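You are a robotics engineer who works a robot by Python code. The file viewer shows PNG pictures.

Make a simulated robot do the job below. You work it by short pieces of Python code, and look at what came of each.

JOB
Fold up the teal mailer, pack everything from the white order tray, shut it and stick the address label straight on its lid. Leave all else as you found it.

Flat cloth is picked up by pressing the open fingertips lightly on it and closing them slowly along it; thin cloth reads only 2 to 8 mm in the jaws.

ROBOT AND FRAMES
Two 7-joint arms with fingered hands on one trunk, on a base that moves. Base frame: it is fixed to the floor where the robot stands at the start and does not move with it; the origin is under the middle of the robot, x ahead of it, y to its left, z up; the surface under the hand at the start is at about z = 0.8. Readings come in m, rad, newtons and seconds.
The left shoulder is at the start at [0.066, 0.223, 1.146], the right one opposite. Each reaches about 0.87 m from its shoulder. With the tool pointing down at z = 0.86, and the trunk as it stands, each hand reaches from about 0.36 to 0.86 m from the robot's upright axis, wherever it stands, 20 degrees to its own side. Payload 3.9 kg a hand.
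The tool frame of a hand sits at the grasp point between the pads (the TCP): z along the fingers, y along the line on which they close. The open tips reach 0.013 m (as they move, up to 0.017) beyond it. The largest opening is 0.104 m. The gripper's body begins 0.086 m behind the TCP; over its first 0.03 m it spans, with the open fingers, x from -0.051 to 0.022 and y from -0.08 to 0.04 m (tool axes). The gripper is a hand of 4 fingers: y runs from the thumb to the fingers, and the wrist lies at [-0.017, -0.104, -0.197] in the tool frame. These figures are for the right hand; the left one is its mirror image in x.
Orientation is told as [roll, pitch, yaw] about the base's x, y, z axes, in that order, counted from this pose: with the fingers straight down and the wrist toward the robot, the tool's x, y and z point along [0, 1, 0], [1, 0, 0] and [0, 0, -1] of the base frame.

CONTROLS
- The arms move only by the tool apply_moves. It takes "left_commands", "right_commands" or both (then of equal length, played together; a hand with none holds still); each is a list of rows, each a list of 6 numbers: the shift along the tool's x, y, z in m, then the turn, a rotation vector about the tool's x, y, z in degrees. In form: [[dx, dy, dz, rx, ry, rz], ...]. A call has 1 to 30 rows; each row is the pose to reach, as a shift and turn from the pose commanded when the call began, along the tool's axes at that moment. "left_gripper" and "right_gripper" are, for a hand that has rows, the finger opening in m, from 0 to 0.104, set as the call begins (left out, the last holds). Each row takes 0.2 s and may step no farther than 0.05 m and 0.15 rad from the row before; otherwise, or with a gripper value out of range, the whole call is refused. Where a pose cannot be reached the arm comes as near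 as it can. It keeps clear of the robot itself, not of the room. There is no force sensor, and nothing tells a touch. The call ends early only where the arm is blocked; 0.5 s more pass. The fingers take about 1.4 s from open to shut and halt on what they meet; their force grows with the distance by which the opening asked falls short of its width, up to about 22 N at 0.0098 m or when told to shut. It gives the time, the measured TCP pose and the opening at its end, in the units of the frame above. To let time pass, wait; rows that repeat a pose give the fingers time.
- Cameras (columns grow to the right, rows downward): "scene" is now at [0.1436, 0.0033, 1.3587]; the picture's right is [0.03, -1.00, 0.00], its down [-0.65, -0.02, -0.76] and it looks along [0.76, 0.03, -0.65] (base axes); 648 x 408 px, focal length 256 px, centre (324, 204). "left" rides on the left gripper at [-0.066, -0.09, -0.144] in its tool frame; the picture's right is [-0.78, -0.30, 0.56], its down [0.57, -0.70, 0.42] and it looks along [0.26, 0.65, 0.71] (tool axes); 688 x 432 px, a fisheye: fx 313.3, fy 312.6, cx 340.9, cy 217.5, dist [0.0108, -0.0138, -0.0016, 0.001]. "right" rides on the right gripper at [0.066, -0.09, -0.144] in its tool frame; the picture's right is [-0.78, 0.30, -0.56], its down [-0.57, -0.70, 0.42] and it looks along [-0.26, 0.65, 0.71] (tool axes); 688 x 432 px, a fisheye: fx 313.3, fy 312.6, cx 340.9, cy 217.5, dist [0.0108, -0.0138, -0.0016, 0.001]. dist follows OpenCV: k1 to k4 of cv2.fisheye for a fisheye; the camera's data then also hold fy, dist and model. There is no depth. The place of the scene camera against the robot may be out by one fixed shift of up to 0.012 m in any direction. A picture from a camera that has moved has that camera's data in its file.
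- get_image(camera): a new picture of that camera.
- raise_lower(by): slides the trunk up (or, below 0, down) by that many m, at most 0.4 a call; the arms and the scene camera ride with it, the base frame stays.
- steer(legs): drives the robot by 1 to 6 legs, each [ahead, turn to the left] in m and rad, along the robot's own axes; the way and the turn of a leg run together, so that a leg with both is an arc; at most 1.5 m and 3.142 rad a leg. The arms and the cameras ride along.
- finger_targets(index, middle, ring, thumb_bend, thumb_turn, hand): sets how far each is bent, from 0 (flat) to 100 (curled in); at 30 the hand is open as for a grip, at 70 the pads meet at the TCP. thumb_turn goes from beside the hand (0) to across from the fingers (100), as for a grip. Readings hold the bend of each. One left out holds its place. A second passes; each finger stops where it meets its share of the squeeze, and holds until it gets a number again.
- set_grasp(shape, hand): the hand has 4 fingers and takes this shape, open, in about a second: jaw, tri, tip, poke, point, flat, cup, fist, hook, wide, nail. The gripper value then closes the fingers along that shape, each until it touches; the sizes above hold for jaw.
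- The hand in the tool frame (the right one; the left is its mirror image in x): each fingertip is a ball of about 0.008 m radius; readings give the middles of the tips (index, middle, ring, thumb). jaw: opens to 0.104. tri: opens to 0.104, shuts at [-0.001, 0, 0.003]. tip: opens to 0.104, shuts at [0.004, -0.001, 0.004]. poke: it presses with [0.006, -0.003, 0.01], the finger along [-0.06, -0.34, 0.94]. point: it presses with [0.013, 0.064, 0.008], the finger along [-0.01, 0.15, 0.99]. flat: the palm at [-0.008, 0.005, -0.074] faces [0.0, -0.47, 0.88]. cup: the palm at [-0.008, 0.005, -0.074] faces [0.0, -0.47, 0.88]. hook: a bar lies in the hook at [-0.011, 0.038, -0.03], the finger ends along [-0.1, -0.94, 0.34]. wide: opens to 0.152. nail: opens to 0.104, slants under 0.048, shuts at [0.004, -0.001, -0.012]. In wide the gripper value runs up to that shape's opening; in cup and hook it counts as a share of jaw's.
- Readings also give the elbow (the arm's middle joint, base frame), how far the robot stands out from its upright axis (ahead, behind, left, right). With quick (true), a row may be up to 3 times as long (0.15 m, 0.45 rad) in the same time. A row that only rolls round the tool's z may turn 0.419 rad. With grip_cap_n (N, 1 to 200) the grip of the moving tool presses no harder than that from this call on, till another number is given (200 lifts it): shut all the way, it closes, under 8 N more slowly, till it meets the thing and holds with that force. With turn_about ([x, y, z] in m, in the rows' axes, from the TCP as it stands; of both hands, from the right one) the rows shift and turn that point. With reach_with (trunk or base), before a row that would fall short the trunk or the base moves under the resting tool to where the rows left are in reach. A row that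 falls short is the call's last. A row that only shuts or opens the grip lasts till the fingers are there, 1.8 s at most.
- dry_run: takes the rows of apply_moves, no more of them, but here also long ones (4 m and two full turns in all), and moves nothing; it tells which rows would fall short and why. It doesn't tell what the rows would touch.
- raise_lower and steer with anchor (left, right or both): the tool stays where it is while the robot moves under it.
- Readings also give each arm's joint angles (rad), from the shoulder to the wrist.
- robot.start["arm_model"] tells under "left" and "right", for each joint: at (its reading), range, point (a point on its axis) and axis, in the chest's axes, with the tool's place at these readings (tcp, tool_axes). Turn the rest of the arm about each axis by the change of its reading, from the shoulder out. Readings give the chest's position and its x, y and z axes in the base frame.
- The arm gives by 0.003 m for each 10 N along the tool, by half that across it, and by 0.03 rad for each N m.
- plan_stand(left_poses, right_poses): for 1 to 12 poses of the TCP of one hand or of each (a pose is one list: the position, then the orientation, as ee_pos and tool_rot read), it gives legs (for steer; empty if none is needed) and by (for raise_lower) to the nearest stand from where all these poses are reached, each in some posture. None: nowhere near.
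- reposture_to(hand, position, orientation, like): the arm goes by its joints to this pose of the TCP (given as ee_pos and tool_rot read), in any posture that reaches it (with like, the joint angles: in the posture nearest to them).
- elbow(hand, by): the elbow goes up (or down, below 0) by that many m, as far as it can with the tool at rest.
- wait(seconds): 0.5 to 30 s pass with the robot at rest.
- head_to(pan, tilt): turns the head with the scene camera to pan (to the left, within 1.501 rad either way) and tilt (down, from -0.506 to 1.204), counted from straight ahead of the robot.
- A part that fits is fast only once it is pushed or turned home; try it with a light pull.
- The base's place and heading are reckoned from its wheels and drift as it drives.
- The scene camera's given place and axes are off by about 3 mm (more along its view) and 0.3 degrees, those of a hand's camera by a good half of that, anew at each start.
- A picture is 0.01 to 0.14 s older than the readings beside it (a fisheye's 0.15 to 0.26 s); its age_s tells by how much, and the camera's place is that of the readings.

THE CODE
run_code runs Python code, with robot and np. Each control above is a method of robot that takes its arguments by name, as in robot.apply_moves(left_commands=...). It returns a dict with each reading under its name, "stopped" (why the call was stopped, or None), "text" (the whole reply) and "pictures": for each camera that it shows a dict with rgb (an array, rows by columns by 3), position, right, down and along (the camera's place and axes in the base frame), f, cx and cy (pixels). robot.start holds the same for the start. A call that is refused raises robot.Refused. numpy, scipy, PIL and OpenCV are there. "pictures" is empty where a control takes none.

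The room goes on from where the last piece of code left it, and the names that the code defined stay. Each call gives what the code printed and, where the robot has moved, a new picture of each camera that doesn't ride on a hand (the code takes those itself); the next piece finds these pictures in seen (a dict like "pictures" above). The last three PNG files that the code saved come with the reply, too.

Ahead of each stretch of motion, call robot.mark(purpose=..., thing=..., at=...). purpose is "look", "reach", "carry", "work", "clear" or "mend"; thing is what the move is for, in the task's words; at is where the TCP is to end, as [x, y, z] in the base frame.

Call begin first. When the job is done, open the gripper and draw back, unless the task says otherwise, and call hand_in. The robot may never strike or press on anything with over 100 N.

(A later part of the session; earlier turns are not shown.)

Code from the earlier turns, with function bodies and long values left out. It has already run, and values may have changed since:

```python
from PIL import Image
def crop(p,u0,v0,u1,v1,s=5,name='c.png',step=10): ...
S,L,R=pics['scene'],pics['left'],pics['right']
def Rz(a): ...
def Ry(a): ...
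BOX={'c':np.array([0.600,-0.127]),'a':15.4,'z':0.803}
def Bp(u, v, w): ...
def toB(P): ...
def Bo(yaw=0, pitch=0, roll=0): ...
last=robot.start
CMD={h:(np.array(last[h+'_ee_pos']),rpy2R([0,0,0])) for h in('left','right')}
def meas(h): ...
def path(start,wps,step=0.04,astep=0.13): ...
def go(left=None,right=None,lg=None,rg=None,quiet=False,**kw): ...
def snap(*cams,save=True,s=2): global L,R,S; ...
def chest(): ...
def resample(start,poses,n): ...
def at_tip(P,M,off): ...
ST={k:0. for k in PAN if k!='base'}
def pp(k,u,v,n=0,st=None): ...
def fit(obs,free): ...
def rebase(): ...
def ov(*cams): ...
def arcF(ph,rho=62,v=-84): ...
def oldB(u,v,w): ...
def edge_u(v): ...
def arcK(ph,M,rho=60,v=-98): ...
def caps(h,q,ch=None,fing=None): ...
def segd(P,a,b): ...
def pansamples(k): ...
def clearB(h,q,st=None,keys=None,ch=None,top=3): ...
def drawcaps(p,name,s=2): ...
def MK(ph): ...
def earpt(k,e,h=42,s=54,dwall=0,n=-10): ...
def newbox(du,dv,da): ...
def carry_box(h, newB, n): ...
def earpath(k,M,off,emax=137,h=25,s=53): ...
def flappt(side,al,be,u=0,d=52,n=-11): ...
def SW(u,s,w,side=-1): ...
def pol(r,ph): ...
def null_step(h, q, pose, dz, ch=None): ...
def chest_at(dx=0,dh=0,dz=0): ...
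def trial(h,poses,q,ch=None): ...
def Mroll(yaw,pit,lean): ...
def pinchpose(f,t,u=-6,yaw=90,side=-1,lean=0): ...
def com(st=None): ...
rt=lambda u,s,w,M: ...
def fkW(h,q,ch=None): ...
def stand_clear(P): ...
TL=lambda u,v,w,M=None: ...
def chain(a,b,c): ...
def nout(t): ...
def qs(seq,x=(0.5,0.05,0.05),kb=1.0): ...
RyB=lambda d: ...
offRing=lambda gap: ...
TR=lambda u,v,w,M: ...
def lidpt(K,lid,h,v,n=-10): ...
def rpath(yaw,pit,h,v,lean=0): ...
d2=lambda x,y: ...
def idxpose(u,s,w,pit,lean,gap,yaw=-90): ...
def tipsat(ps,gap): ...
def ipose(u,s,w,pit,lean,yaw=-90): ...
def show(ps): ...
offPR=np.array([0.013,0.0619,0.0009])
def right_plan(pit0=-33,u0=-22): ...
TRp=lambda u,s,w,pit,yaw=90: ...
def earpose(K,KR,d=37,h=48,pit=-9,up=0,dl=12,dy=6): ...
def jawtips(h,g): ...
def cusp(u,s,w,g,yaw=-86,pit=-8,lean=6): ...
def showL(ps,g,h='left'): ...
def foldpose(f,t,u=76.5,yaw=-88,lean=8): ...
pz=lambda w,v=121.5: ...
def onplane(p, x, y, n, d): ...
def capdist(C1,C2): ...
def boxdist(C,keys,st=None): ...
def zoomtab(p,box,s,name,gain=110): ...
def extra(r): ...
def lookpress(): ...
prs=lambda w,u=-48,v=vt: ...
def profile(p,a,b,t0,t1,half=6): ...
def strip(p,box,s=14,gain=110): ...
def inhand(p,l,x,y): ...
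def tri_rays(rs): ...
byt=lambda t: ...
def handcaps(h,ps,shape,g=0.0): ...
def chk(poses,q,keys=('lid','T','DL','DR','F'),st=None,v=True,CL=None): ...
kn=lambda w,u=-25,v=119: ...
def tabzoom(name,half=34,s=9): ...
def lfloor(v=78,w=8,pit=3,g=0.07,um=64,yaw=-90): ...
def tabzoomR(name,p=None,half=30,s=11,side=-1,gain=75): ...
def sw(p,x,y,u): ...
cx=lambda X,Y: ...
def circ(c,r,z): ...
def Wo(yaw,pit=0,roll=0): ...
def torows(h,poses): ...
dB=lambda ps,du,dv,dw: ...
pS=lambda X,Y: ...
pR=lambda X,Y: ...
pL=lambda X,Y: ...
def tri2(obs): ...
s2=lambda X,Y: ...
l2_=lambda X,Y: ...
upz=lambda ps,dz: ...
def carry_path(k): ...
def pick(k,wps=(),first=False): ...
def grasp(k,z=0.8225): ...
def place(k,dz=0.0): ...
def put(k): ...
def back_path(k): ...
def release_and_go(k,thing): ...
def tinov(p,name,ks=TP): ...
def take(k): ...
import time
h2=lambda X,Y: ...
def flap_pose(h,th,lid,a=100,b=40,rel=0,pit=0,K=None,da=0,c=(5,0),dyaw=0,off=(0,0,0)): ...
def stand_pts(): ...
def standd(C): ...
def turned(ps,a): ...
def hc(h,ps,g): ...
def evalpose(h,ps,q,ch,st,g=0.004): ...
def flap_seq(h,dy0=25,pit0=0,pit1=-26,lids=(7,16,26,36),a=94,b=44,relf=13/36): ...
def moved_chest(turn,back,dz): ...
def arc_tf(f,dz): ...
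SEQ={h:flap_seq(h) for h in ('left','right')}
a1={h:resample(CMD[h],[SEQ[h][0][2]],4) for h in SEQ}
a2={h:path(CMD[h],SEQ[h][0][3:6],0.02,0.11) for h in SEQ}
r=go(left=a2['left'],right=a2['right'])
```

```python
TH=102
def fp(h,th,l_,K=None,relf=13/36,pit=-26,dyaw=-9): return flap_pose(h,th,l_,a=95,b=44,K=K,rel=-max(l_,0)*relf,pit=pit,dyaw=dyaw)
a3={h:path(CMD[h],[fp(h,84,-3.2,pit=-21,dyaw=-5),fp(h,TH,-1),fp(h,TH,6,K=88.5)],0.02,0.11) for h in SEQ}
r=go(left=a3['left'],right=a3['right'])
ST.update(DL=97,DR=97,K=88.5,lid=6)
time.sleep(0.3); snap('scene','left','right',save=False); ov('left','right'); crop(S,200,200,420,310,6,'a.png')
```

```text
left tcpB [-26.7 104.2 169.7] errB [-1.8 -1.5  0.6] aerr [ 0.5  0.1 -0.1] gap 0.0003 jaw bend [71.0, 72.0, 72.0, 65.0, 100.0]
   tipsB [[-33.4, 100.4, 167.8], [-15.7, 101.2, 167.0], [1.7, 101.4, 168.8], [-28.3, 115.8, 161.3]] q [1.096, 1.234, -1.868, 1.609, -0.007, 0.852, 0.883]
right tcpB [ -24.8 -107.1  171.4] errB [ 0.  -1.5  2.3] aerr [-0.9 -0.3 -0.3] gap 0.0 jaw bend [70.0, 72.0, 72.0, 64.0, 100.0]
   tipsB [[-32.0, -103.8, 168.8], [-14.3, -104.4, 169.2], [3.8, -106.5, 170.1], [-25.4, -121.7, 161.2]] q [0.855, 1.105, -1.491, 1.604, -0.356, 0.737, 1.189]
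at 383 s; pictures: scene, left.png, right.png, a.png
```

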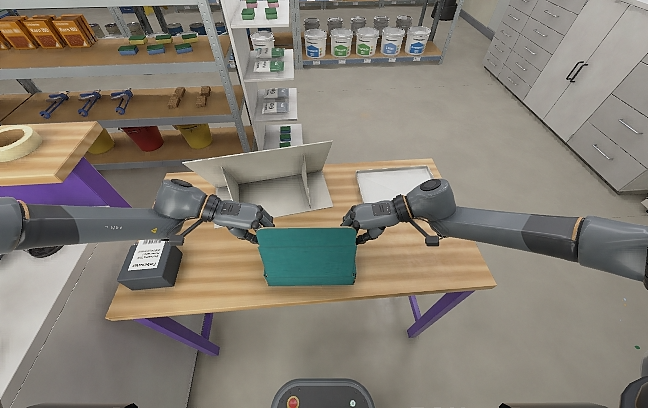

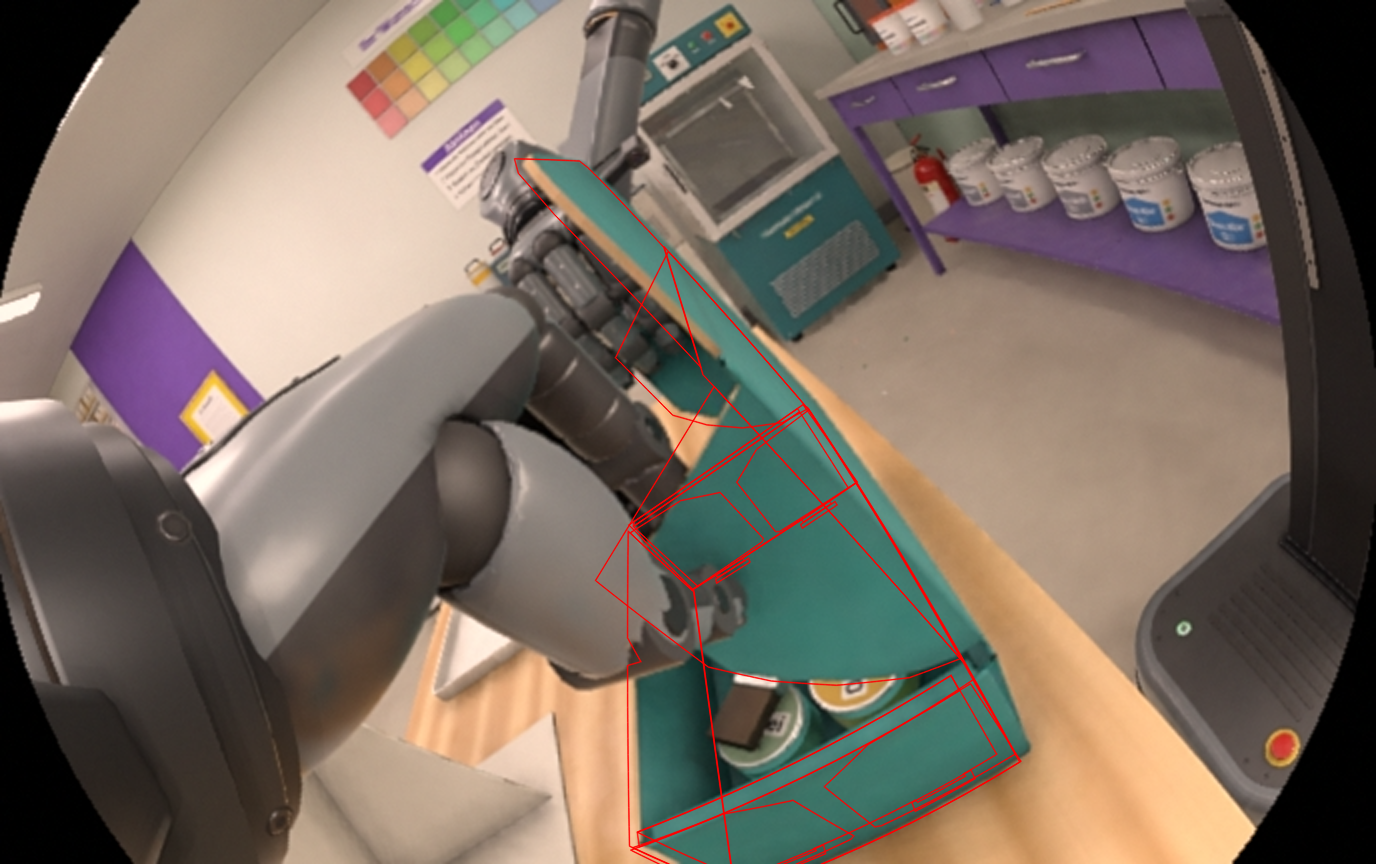

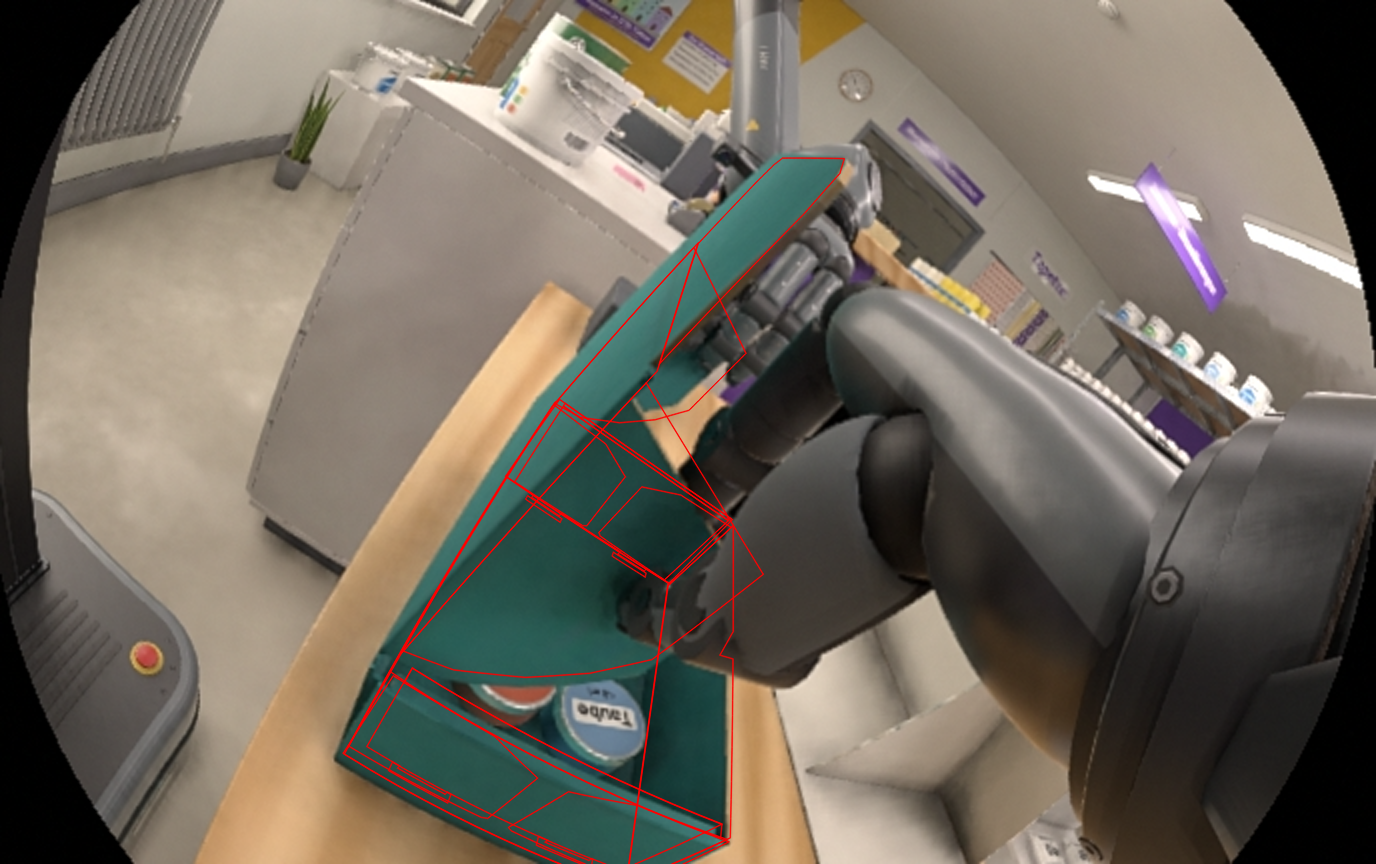

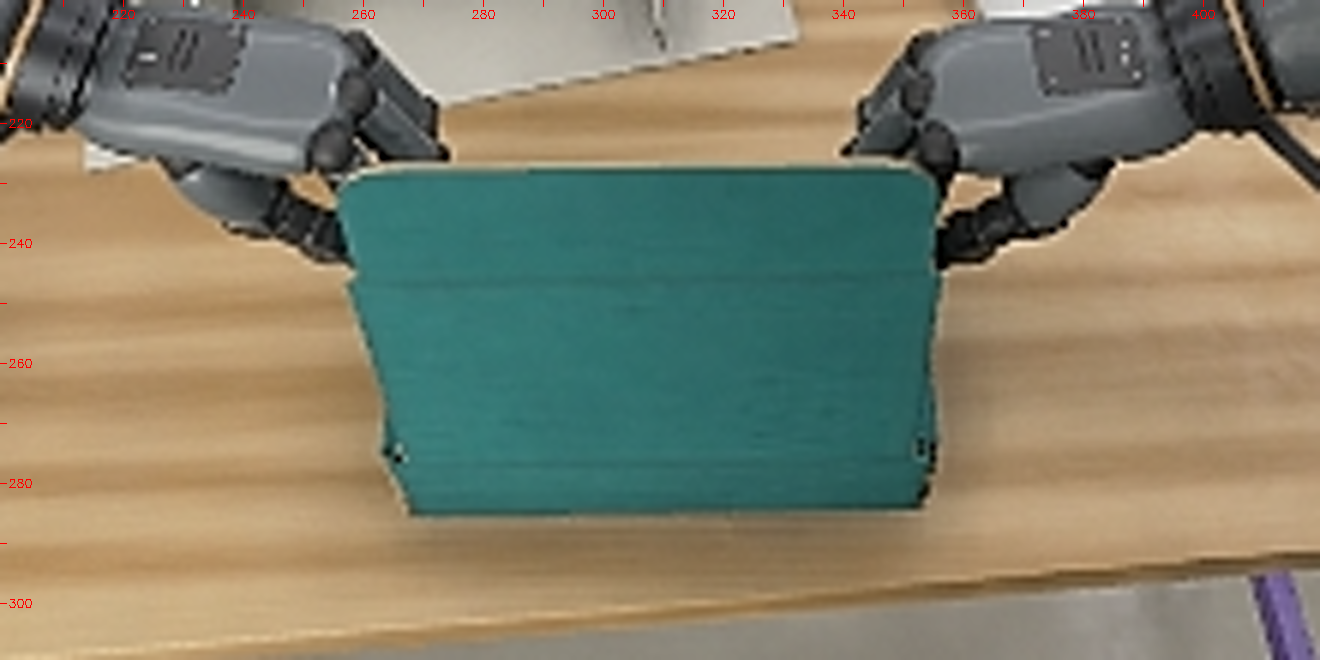

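```python
THs={'left':103,'right':105}
a4={h:path(CMD[h],[fp(h,THs[h],l_,K=89,dyaw=-9-(THs[h]-102)) for l_ in (12,18,24)],0.02,0.11) for h in SEQ}
robot.mark(purpose='work',thing='lid of the teal mailer',at=fp('right',105,36,K=89)[0].round(3).tolist())
r=go(left=a4['left'],right=a4['right'])
e=max(np.linalg.norm(meas(h)[0]-CMD[h][0]) for h in SEQ)*1000
ST.update(K=89,lid=24)
if e<4:
    a5={h:path(CMD[h],[fp(h,THs[h]-2,l_,K=89,dyaw=-7-(THs[h]-102)) for l_ in (30,36)],0.02,0.11) for h in SEQ}
    r=go(left=a5['left'],right=a5['right']); ST.update(lid=36)
time.sleep(0.3); snap('scene','left','right',save=False); ov('left','right'); crop(S,200,170,420,310,6,'a.png')
print(standd({**caps('left',np.array(last['left_joint angles']))}))
```

```text
left tcpB [  3.4 104.  150.9] errB [ 0.8 -0.9  2.5] aerr [ 0.4  0.4 -0.3] gap 0.0002 jaw bend [71.0, 71.0, 72.0, 67.0, 100.0]
   tipsB [[-3.6, 100.2, 150.5], [13.6, 100.1, 145.7], [30.9, 101.1, 144.0], [-0.7, 115.5, 142.9]] q [1.127, 1.016, -1.934, 1.285, 0.051, 1.07, 1.07]
right tcpB [   2.4 -102.5  150.7] errB [0.2 1.  2.2] aerr [-0.7  0.1  0.3] gap 0.0 jaw bend [70.0, 72.0, 72.0, 65.0, 100.0]
   tipsB [[-5.2, -99.2, 149.7], [12.2, -99.7, 146.3], [30.1, -101.6, 143.3], [-0.7, -115.7, 141.4]] q [0.935, 0.918, -1.569, 1.286, -0.276, 0.958, 1.318]
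left tcpB [ 15.7 105.6 133.4] errB [-0.5 -0.8  2.8] aerr [ 0.4  0.8 -0.3] gap 0.0003 jaw bend [71.0, 72.0, 72.0, 66.0, 100.0]
   tipsB [[8.8, 101.8, 134.0], [25.0, 102.4, 127.3], [42.0, 102.8, 122.7], [10.5, 117.2, 126.1]] q [1.105, 0.853, -1.979, 1.019, 0.101, 1.237, 1.175]
right tcpB [  16.3 -105.2  135.3] errB [ 0.3 -0.2  4.5] aerr [-0.7  0.1  0.4] gap 0.0 jaw bend [70.0, 72.0, 72.0, 64.0, 100.0]
   tipsB [[8.7, -101.8, 135.3], [25.4, -102.4, 129.6], [42.8, -104.3, 124.3], [11.4, -119.1, 126.2]] q [0.958, 0.777, -1.62, 1.042, -0.216, 1.112, 1.381]
(30, 'wrist')
at 386 s; pictures: scene, left.png, right.png, a.png
```

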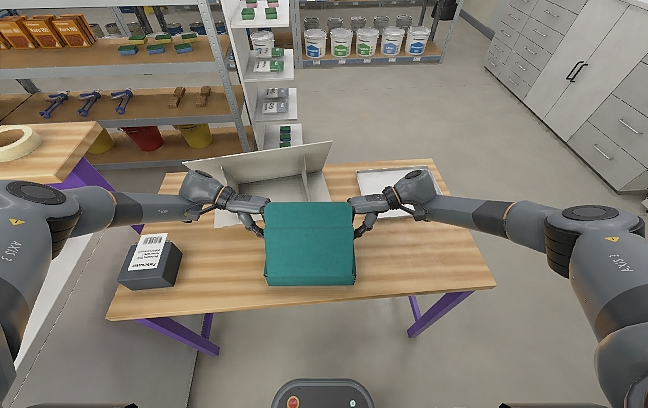

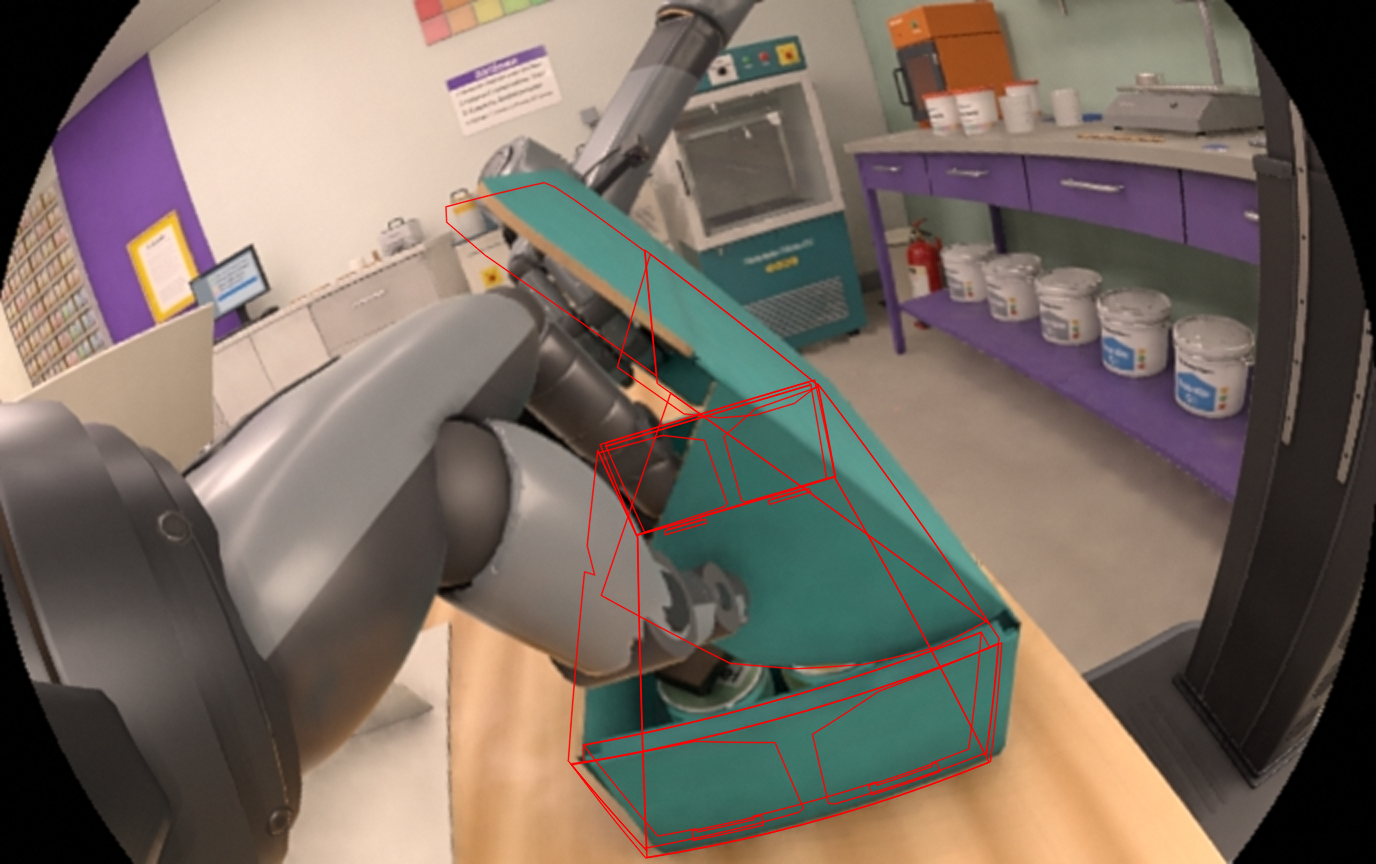

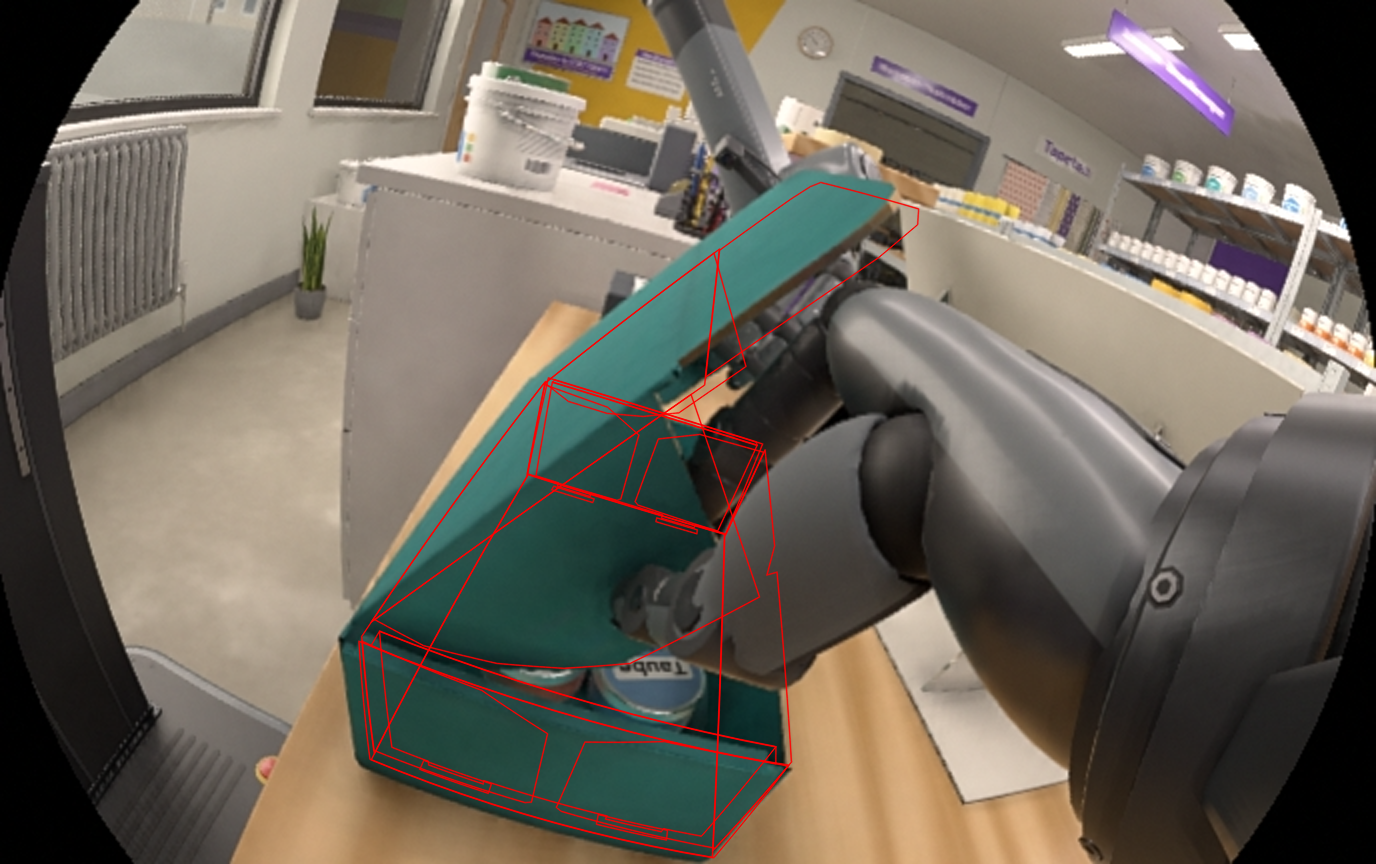

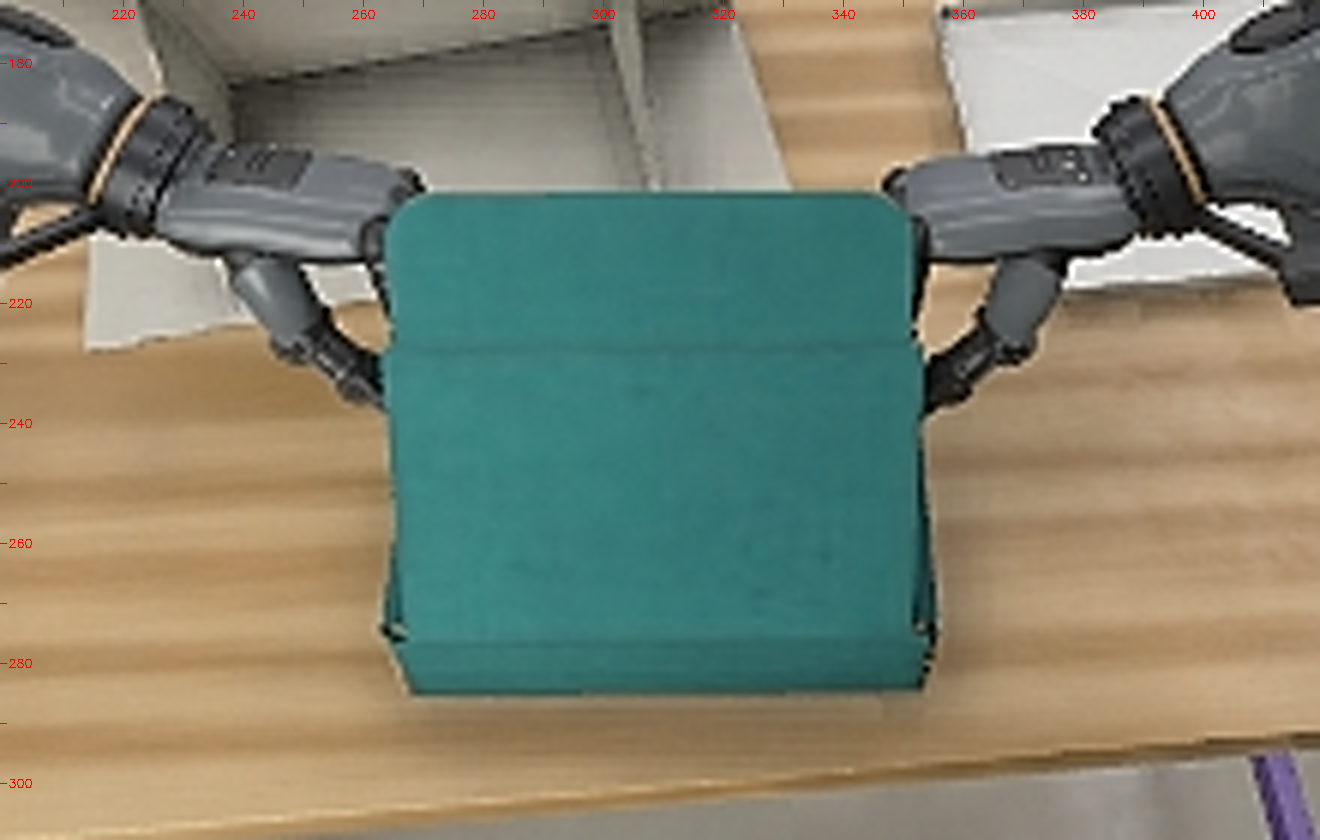

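```python
s3=lambda X,Y:(2*(200+X/6),2*(170+Y/6))
obs=[(S,s3(412,695),'base',(-73.4,124.5)),(S,s3(922,690),'base',(-73.4,-124.5)),(S,s3(383,349),'lid',(-290,113.5)),(S,s3(923,344),'lid',(-290,-113.5)),(S,s3(655,193),'T',(-358,0)),(S,s3(660,642),'K',(-148.5,0)),
     (L,(1003,755),'base',(-73.4,124.5)),(L,(663,850),'base',(73.4,124.5)),(L,(1018,626),'K',(-148.5,121)),(L,(698,355),'T',(-290,108)),
     (R,(358,766),'base',(-73.4,-124.5)),(R,(342,639),'K',(-148.5,-121)),(R,(678,365),'T',(-290,-108)),(R,(787,768),'F',(148,-121))]
fit(obs,['du','dv','da','K','lid','T']); rebase(); ST.update(DL=98,DR=98)
ov('left','right')
a=zoomtab(L,(350,280,530,400),4,'tmp.jpg',110); b=zoomtab(R,(160,285,340,405),4,'tmp.jpg',90); Image.fromarray(np.hstack([a,b])).save('z.png')
```

```text
{'du': -4.6, 'dv': -2.2, 'da': 1.0, 'K': 87.1, 'lid': 36.9, 'T': 1.3} res [1.1 1.4 0.9 1.5 0.3 1.3 2.6 1.4 2.1 0.5 2.1 0.9 0.5 2.8]
{'c': array([ 0.60018   , -0.16690561]), 'a': 7.042306490460931, 'z': 0.8035}
at 386 s; pictures: left.png, right.png, z.png
```

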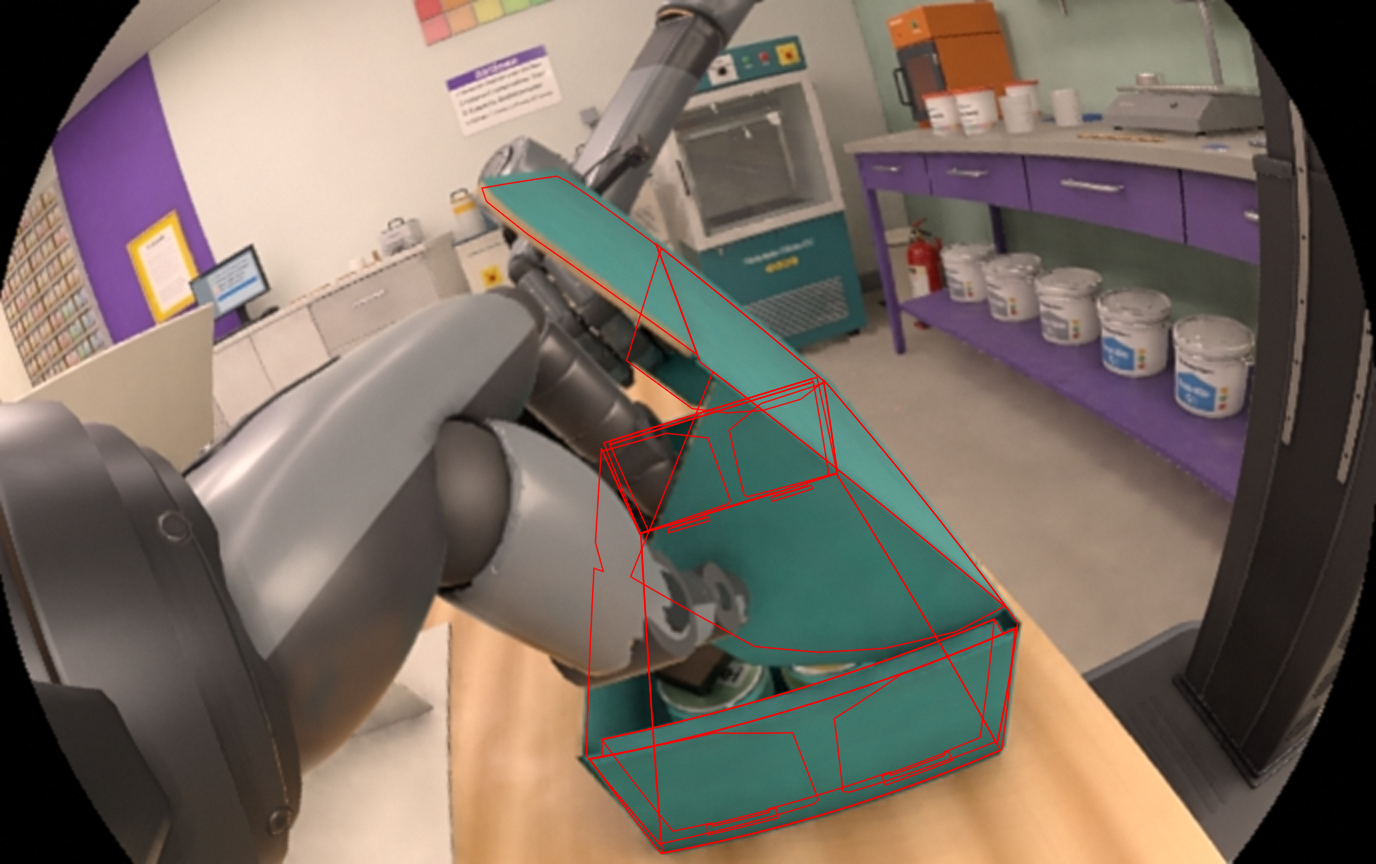

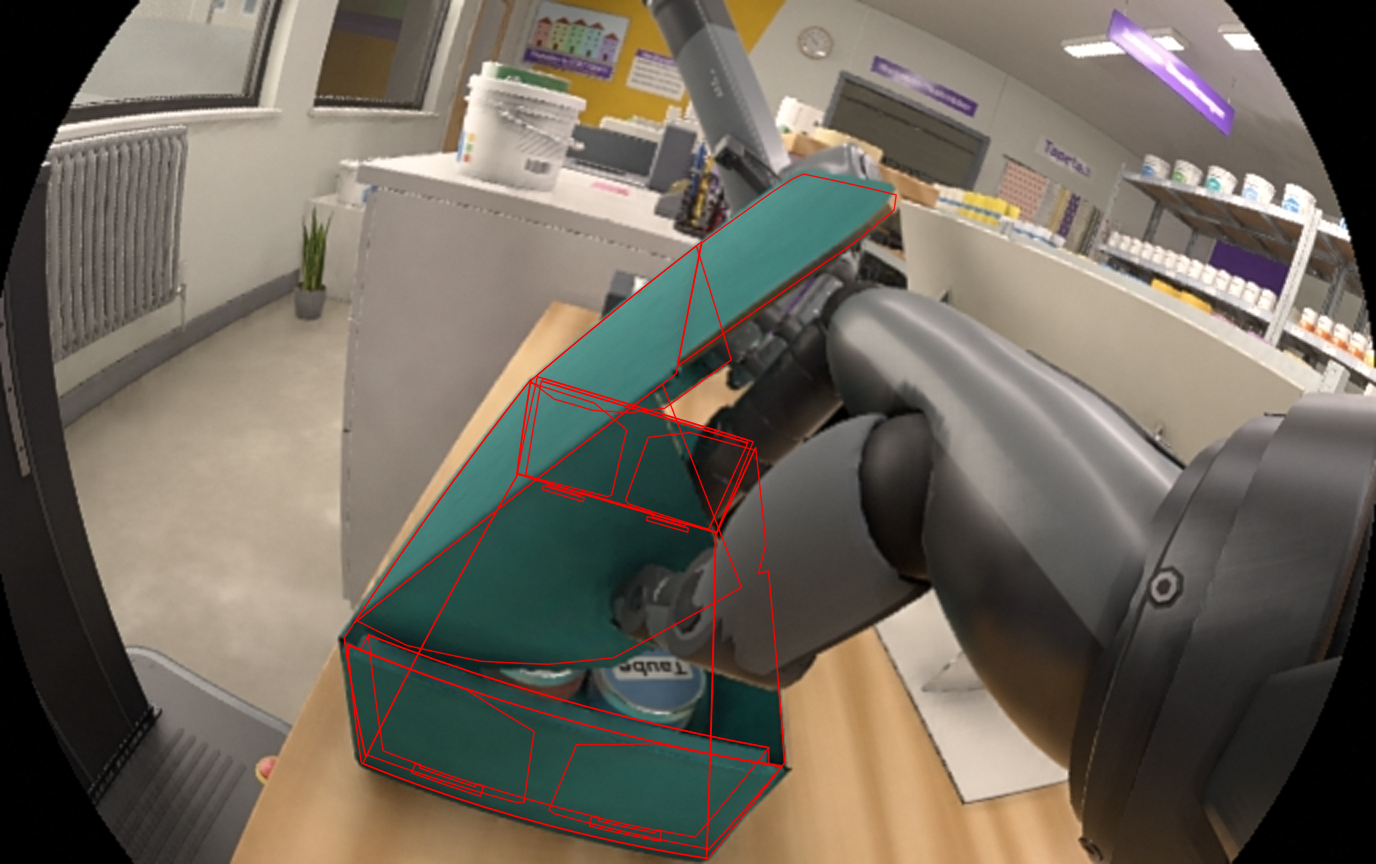

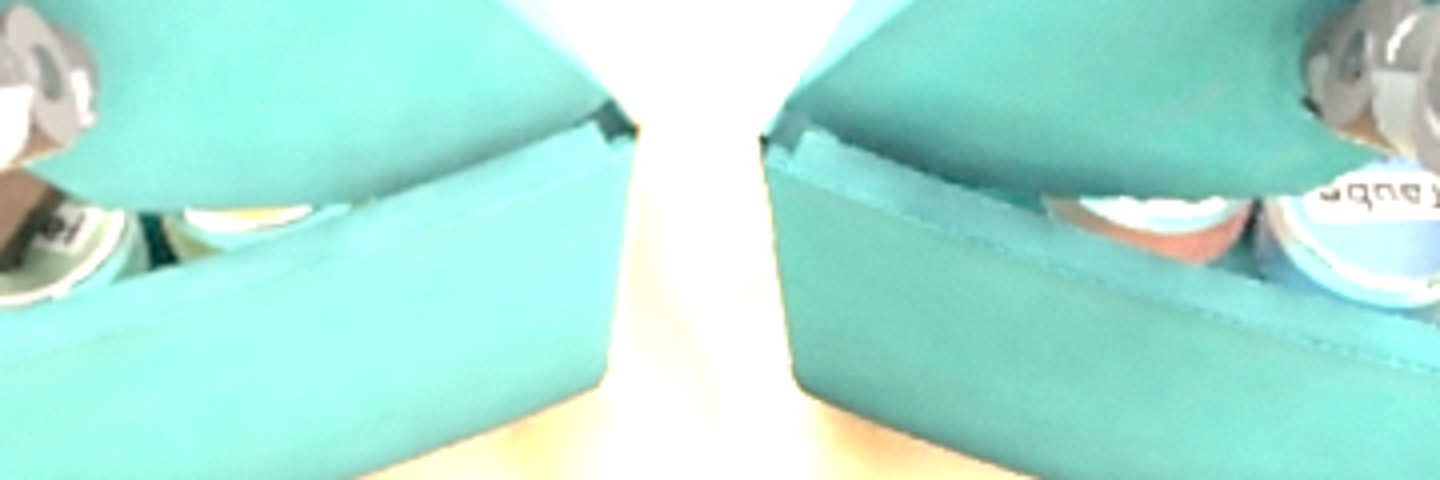

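```python
def Tpt(beta,th,d,n=-9.5,v=0,K=88):
    return pp('T',-290-d,v,n,{**ST,'K':K,'lid':beta+90-K,'T':th})
GT=0.09
def Tpose(beta,th,d,v=-5,pit=3,yaw=0,n=-9.5,g=GT):
    M=Bo(yaw,pit); off=jawtips('left',g)[:2].mean(0); return (Bp(*Tpt(beta,th,d,n,v))-M@off,M)
print(Tpt(34,0,60).round(0),Tpt(45,60,52).round(0),Tpt(48,103,44).round(0),Tpt(67,102,44).round(0))
l0=CMD['left']; Wr=l0[0]+l0[1]@np.array([0.017,-0.104,-0.197])
def rotv(ps,C,a): Rm=Rz(BOX['a'])@Ry(a)@Rz(-BOX['a']); return (Rm@(ps[0]-C)+C,Rm@ps[1])
L1=dB(rotv(l0,Wr,-14),2,0,3); L2=dB(rotv(l0,Wr,-20),-10,62,22); L3=(Bp(15,185,250),Bo(-62,-10)); L4=(Bp(-12,90,272),Bo(-28,-2)); L5=Tpose(34,0,60,n=-14)
lpA=path(l0,[L1],0.014)+path(L1,[L2],0.03); lpB=path(L2,[L3,L4,L5],0.045,0.14)
q=np.array(last['left_joint angles']); qr=np.array(last['right_joint angles']); CR_={**caps('right',qr),**hc('right',CMD['right'],0.002)}
for i,p_ in enumerate(lpA+lpB):
    g=0.02 if i<len(lpA) else min(GT,0.02+0.015*(i-len(lpA)))
    o,q=trial('left',[p_],q); C={**caps('left',q),**hc('left',p_,g)}
    print(i,toB(p_[0]).round(0),o[0].round(2),boxdist(C,('lid','T')),boxdist(C,('DL',)),boxdist(C,('F','AL','CL')),standd(C),capdist(C,CR_)[0])
qT=q; print(q.round(2))
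```

```text
[ 29.   0. 247.] [ 77.   0. 171.] [ 59.   0. 136.] [72.  0. 89.]
0 [ 33. 108. 127.] [-3.5   0.    0.61  1.01] (16, 'palmI', 'T') (5, 'dM', 'DL') (31, 't2', 'AL') (31, 'wrist') 155
1 [ 44. 108. 122.] [-3.47  0.    0.63  1.01] (20, 'palmI', 'T') (5, 'dI', 'DL') (27, 't2', 'AL') (30, 'wrist') 155
2 [ 54. 108. 118.] [-3.69  0.    0.66  1.01] (25, 'palmI', 'T') (5, 'dI', 'DL') (23, 't2', 'AL') (31, 'wrist') 156
3 [ 55. 129. 123.] [-4.93  0.    0.66  1.03] (31, 'palmI', 'T') (0, 'dI', 'DL') (33, 't2', 'AL') (30, 'wrist') 177
4 [ 55. 150. 128.] [-6.19  0.    0.67  1.04] (39, 'pI', 'lid') (20, 'dI', 'DL') (47, 'dR', 'AL') (33, 'wrist') 197
5 [ 56. 170. 133.] [-7.29  0.    0.68  1.05] (48, 'pI', 'lid') (40, 'dI', 'DL') (58, 'dM', 'AL') (39, 'wrist') 218
6 [ 47. 173. 156.] [3.77 0.   0.69 1.31] (39, 'pI', 'T') (41, 'dI', 'DL') (80, 'dM', 'AL') (68, 'wrist') 222
7 [ 39. 176. 180.] [14.47  0.    0.69  1.51] (30, 'pI', 'T') (38, 'dI', 'DL') (103, 'dI', 'AL') (96, 'wrist') 220
8 [ 31. 179. 203.] [25.47  0.    0.68  1.69] (27, 'dI', 'T') (40, 'dI', 'DL') (126, 'dI', 'AL') (120, 'palmR') 217
9 [ 23. 182. 227.] [37.57  0.    0.64  1.83] (24, 'dI', 'T') (51, 'dI', 'DL') (148, 'dI', 'AL') (131, 'pR') 218
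10 [ 15. 185. 250.] [49.73  0.    0.55  1.95] (29, 'dI', 'T') (68, 'dI', 'DL') (170, 'dI', 'AL') (137, 'dR') 221
11 [ 10. 166. 254.] [61.42  0.    0.44  2.03] (13, 'dI', 'T') (68, 'dI', 'DL') (173, 'dI', 'CL') (141, 'dR') 203
12 [  4. 147. 259.] [75.05  0.    0.22  2.09] (11, 'dI', 'T') (72, 'dI', 'DL') (176, 'dI', 'CL') (147, 'dR') 189
13 [ -1. 128. 263.] [8.461e+01 4.000e-02 0.000e+00 2.150e+00] (10, 'dM', 'T') (78, 'dI', 'DL') (175, 't2', 'AL') (152, 'dR') 176
14 [ -7. 109. 268.] [62.32  0.    0.    2.33] (11, 'dM', 'T') (84, 't2', 'DL') (177, 't2', 'AL') (159, 'dR') 164
15 [-12.  90. 272.] [6.692e+01 0.000e+00 2.000e-02 2.390e+00] (14, 'dM', 'T') (89, 'dR', 'DL') (182, 't2', 'CL') (167, 'dR') 154
16 [-16.  66. 268.] [73.    0.    0.09  2.41] (9, 'dR', 'T') (89, 'dR', 'DL') (182, 't2', 'CL') (173, 'dR') 135
17 [-20.  43. 264.] [78.45  0.    0.1   2.42] (4, 'dR', 'T') (91, 'dR', 'DL') (181, 'dR', 'F') (180, 'pR') 116
18 [-24.  19. 261.] [83.08  0.    0.11  2.4 ] (3, 'dR', 'T') (97, 'dR', 'DL') (178, 'dM', 'F') (188, 'pR') 99
19 [-28.  -5. 257.] [86.84  0.    0.15  2.36] (6, 'dM', 'T') (105, 'dR', 'DL') (175, 'dI', 'F') (197, 'pR') 81
[ 2.01  0.83 -2.24  2.36  0.76 -0.98  2.27]
at 386 s; pictures: none, as the robot has not moved
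```

```python
offPL=offPR*[-1,1,1]
def Tp(beta,th,d,yaw,pit=-12,v=-10,n=-9.5,lean=0): return at_tip(Bp(*Tpt(beta,th,d,n,v)),Mroll(yaw,pit,lean),offPL)
TSEQ=[(34,0,60,-55),(40,5,60,-57),(44,20,58,-62),(44,40,55,-70),(45,60,52,-80),(46,80,48,-90),(48,103,45,-98),(56,104,45,-100),(62,104,45,-102),(68,101,45,-104)]
L3=at_tip(Bp(45,140,235),Bo(-68,-14),offPL); L4=at_tip(Bp(25,70,275),Bo(-58,-12),offPL); L5=Tp(34,0,60,-55,n=-14)
lpB=path(L2,[L3],0.045,0.14); lpC=path(L3,[L4,L5],0.045,0.14)
q=np.array(last['left_joint angles']); _,q=trial('left',lpA,q)
for i,p_ in enumerate(lpB+lpC):
    o,q=trial('left',[p_],q); C={**caps('left',q),**handcaps('left',p_,'jaw' if i<len(lpB) else 'point',0.02)}
    print(i,toB(p_[0]+p_[1]@offPL).round(0),o[0].round(2),boxdist(C,('lid','T','DL')),standd(C),capdist(C,CR_)[0])
sup=at_tip(Bp(38,-106,83),Bo(90,-33),offPR); o,qs=trial('right',path(CMD['right'],[sup],0.02),qr); CS={**caps('right',qs),**handcaps('right',sup,'point')}
print('sup',o[-1].round(2),qs.round(2))
for b_ in (34,40,44,47):
    st={**ST,'K':88,'lid':b_+2,'DR':90}; print(b_,boxdist(CS,('DR',),st),boxdist({k:v for k,v in CS.items() if k!='dI'},('DR','lid'),st),boxdist(CS,('AR','BR','CR'),st))
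for b_,t_,d_,y_ in TSEQ:
    p_=Tp(b_,t_,d_,y_); st={**ST,'K':88,'lid':b_+2,'T':t_}
    o,q=trial('left',[p_],q); C={**caps('left',q),**handcaps('left',p_,'point')}; C2={k:v for k,v in C.items() if k!='dI'}
    print((b_,t_),toB(p_[0]+p_[1]@offPL).round(0),o[0].round(2),boxdist({'dI':C['dI']},('lid','T'),st)[0],boxdist(C2,('lid','T'),st),boxdist(C,('F','AL','BL')),standd(C),capdist(C,CS)[0],'T-sup',boxdist(CS,('T',),st)[0])
```

```text
0 [ 41. 120. 179.] [2.94 0.   0.7  1.29] (45, 'pI', 'T') (65, 'wrist') 226
1 [ 42. 126. 197.] [12.7   0.    0.7   1.48] (44, 'pI', 'T') (90, 'wrist') 234
2 [ 44. 132. 216.] [22.48  0.    0.69  1.64] (48, 'pI', 'T') (109, 'palmR') 242
3 [ 45. 140. 235.] [32.86  0.    0.67  1.78] (59, 'dI', 'T') (118, 'pR') 253
4 [ 35. 105. 255.] [42.79  0.    0.56  1.96] (3, 'dI', 'T') (146, 'pR') 190
5 [ 25.  70. 275.] [54.6   0.    0.41  2.1 ] (22, 'dI', 'T') (172, 'pR') 167
6 [ 25.  30. 262.] [56.71  0.    0.39  2.13] (12, 'dI', 'T') (179, 'pR') 127
7 [ 25. -10. 250.] [58.9   0.    0.38  2.13] (5, 'dI', 'T') (185, 'palmR') 85
sup [-8.43  0.    0.64  0.67] [ 0.75  0.63 -1.5   0.67 -0.11  1.21  0.8 ]
34 (10, 'dI', 'DR') (15, 'pI', 'DR') (4, 'dI', 'BR')
40 (2, 'dI', 'DR') (13, 'pI', 'DR') (4, 'dI', 'BR')
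44 (-3, 'dI', 'DR') (13, 'pI', 'DR') (4, 'dI', 'BR')
47 (-6, 'dI', 'DR') (13, 'pI', 'DR') (4, 'dI', 'BR')
(34, 0) [ 29. -10. 247.] [58.9   0.    0.4   2.12] 0 (18, 'pR', 'T') (170, 'dI', 'F') (181, 'palmR') 167 T-sup 82
(40, 5) [ 51. -10. 233.] [58.03  0.    0.52  1.99] 0 (20, 'pR', 'T') (151, 'dI', 'F') (154, 'palmR') 157 T-sup 71
(44, 20) [ 70. -10. 211.] [54.85  0.    0.69  1.81] 0 (23, 'pM', 'T') (127, 'dI', 'F') (126, 'palmR') 144 T-sup 63
(44, 40) [ 76. -10. 192.] [49.64  0.    0.74  1.64] 1 (22, 't2', 'T') (108, 'dI', 'F') (112, 'palmR') 132 T-sup 62
(45, 60) [ 77. -10. 171.] [39.51  0.    0.76  1.43] 2 (17, 't1', 'T') (87, 'dI', 'F') (90, 'wrist') 118 T-sup 54
(46, 80) [ 70. -10. 153.] [23.32  0.    0.75  1.23] 1 (14, 't2', 'T') (69, 'dI', 'F') (66, 'wrist') 105 T-sup 41
(48, 103) [ 59. -10. 135.] [11.25  0.    0.73  1.07] 2 (11, 't2', 'T') (53, 'dI', 'F') (47, 'wrist') 93 T-sup 23
(56, 104) [ 66. -10. 115.] [5.52 0.   0.72 0.91] 2 (9, 't2', 'T') (33, 'dI', 'F') (28, 'wrist') 87 T-sup 16
(62, 104) [ 69. -10. 100.] [1.49 0.   0.7  0.77] 2 (9, 't2', 'T') (17, 'dI', 'F') (14, 'wrist') 84 T-sup 14
(68, 101) [ 73. -10.  86.] [-3.53  0.    0.53  0.56] 2 (9, 't2', 'T') (2, 'dI', 'F') (3, 'wrist') 84 T-sup 15
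at 386 s; pictures: none, as the robot has not moved
```

```python
def Tp(beta,th,d,yaw,pit=-10,v=15,n=-9.5,lean=0): return at_tip(Bp(*Tpt(beta,th,d,n,v)),Mroll(yaw,pit,lean),offPR)
TSEQ=[(34,0,60,55),(40,5,60,57),(44,20,58,62),(44,40,55,70),(45,60,52,78),(46,80,48,86),(48,103,45,94),(56,104,45,95),(62,104,45,96),(67,101,45,97)]
ql=np.array(last['left_joint angles']); cp2,cM2=chest()
for dz in (0,-0.08):
    ch=(cp2+[0,0,dz],cM2); print('dz',dz)
    for yaw,pit in ((-90,-33),(-75,-30),(-65,-30),(-75,-22)):
        sup=at_tip(Bp(35,106,83),Bo(yaw,pit),offPL); o,qs=trial('left',path(CMD['left'],[sup],0.02),ql,ch); CS={**caps('left',qs,ch),**handcaps('left',sup,'point')}
        st={**ST,'K':88,'lid':46,'DL':90}
        print('  sup',yaw,pit,o[-1].round(2),boxdist(CS,('DL',),st),boxdist({k:v for k,v in CS.items() if k!='dI'},('DL','lid'),st),boxdist({k:v for k,v in CS.items() if k!='dI'},('AL','BL'),st),standd(CS))
    q=qr
    for b_,t_,d_,y_ in TSEQ:
        p_=Tp(b_,t_,d_,y_); st={**ST,'K':88,'lid':b_+2,'T':t_}
        o,q=trial('right',[p_],q,ch); C={**caps('right',q,ch),**handcaps('right',p_,'point')}; C2={k:v for k,v in C.items() if k!='dI'}
        print('  ',(b_,t_),toB(p_[0]+p_[1]@offPR).round(0),o[0].round(2),boxdist(C2,('lid','T'),st),boxdist(C,('F','AR','BR')),standd(C),capdist(C,CS)[0])
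```

```text
dz 0
  sup -90 -33 [-9.24  0.    0.64  0.68] (-5, 'dI', 'DL') (14, 'pI', 'DL') (17, 't2', 'AL') (92, 'wrist')
  sup -75 -30 [7.45 0.   0.87 1.2 ] (-5, 'dI', 'DL') (11, 'pI', 'DL') (15, 't2', 'AL') (128, 'dR')
  sup -65 -30 [4.   0.   1.02 1.42] (-5, 'dI', 'DL') (10, 'pI', 'DL') (13, 't2', 'AL') (141, 'pR')
  sup -75 -22 [11.39  0.    0.83  1.33] (-7, 'dI', 'DL') (7, 'pI', 'DL') (18, 't2', 'AL') (133, 'dR')
   (34, 0) [ 29.  15. 247.] [82.7   0.    0.33  2.01] (20, 'pR', 'T') (170, 'dI', 'F') (200, 'dI') 155
   (40, 5) [ 51.  15. 233.] [81.67  0.    0.44  1.88] (22, 'pR', 'T') (151, 'dI', 'F') (176, 'palmR') 146
   (44, 20) [ 70.  15. 211.] [77.93  0.    0.62  1.7 ] (24, 'pM', 'T') (127, 'dI', 'F') (148, 'palmR') 135
   (44, 40) [ 76.  15. 192.] [70.45  0.    0.79  1.53] (23, 't2', 'T') (108, 'dI', 'F') (132, 'palmR') 126
   (45, 60) [ 77.  15. 171.] [58.53  0.    0.88  1.36] (18, 't2', 'T') (87, 'dI', 'F') (124, 'palmR') 115
   (46, 80) [ 70.  15. 153.] [41.6   0.    0.91  1.21] (13, 't2', 'T') (69, 'dI', 'F') (125, 'palmR') 102
   (48, 103) [ 59.  15. 135.] [25.76  0.    0.92  1.06] (9, 't2', 'T') (54, 'dI', 'F') (130, 'wrist') 90
   (56, 104) [ 66.  15. 115.] [20.63  0.    0.9   0.94] (7, 't2', 'T') (33, 'dI', 'F') (123, 'wrist') 83
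   (62, 104) [ 69.  15. 100.] [16.89  0.    0.8   0.83] (5, 't2', 'T') (18, 'dI', 'F') (120, 'wrist') 81
   (67, 101) [73. 15. 88.] [13.1   0.    0.68  0.72] (5, 't2', 'T') (6, 'dI', 'F') (117, 'pR') 81
dz -0.08
  sup -90 -33 [-4.03  0.    0.75  1.11] (-5, 'dI', 'DL') (14, 'pI', 'DL') (17, 't2', 'AL') (92, 'wrist')
  sup -75 -30 [10.51  0.    0.86  1.5 ] (-5, 'dI', 'DL') (11, 'pI', 'DL') (15, 't2', 'AL') (128, 'dR')
  sup -65 -30 [5.71 0.   0.81 1.7 ] (-5, 'dI', 'DL') (10, 'pI', 'DL') (13, 't2', 'AL') (141, 'pR')
  sup -75 -22 [16.56  0.    0.79  1.57] (-7, 'dI', 'DL') (7, 'pI', 'DL') (18, 't2', 'AL') (133, 'dR')
   (34, 0) [ 29.  15. 247.] [92.9   0.    0.22  2.07] (20, 'pR', 'T') (170, 'dI', 'F') (200, 'dI') 155
   (40, 5) [ 51.  15. 233.] [91.02  0.    0.35  1.95] (22, 'pR', 'T') (151, 'dI', 'F') (176, 'palmR') 146
   (44, 20) [ 70.  15. 211.] [86.14  0.    0.56  1.8 ] (24, 'pM', 'T') (127, 'dI', 'F') (148, 'palmR') 135
   (44, 40) [ 76.  15. 192.] [77.88  0.    0.75  1.65] (23, 't2', 'T') (108, 'dI', 'F') (132, 'palmR') 126
   (45, 60) [ 77.  15. 171.] [63.52  0.    0.85  1.5 ] (18, 't2', 'T') (87, 'dI', 'F') (124, 'palmR') 115
   (46, 80) [ 70.  15. 153.] [46.46  0.    0.89  1.38] (13, 't2', 'T') (69, 'dI', 'F') (125, 'palmR') 102
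   (48, 103) [ 59.  15. 135.] [31.63  0.    0.9   1.26] (9, 't2', 'T') (54, 'dI', 'F') (130, 'wrist') 90
   (56, 104) [ 66.  15. 115.] [27.86  0.    0.91  1.16] (7, 't2', 'T') (33, 'dI', 'F') (123, 'wrist') 83
   (62, 104) [ 69.  15. 100.] [24.72  0.    0.9   1.09] (5, 't2', 'T') (18, 'dI', 'F') (120, 'wrist') 81
   (67, 101) [73. 15. 88.] [21.64  0.    0.9   1.01] (5, 't2', 'T') (6, 'dI', 'F') (117, 'pR') 81
at 386 s; pictures: none, as the robot has not moved
```

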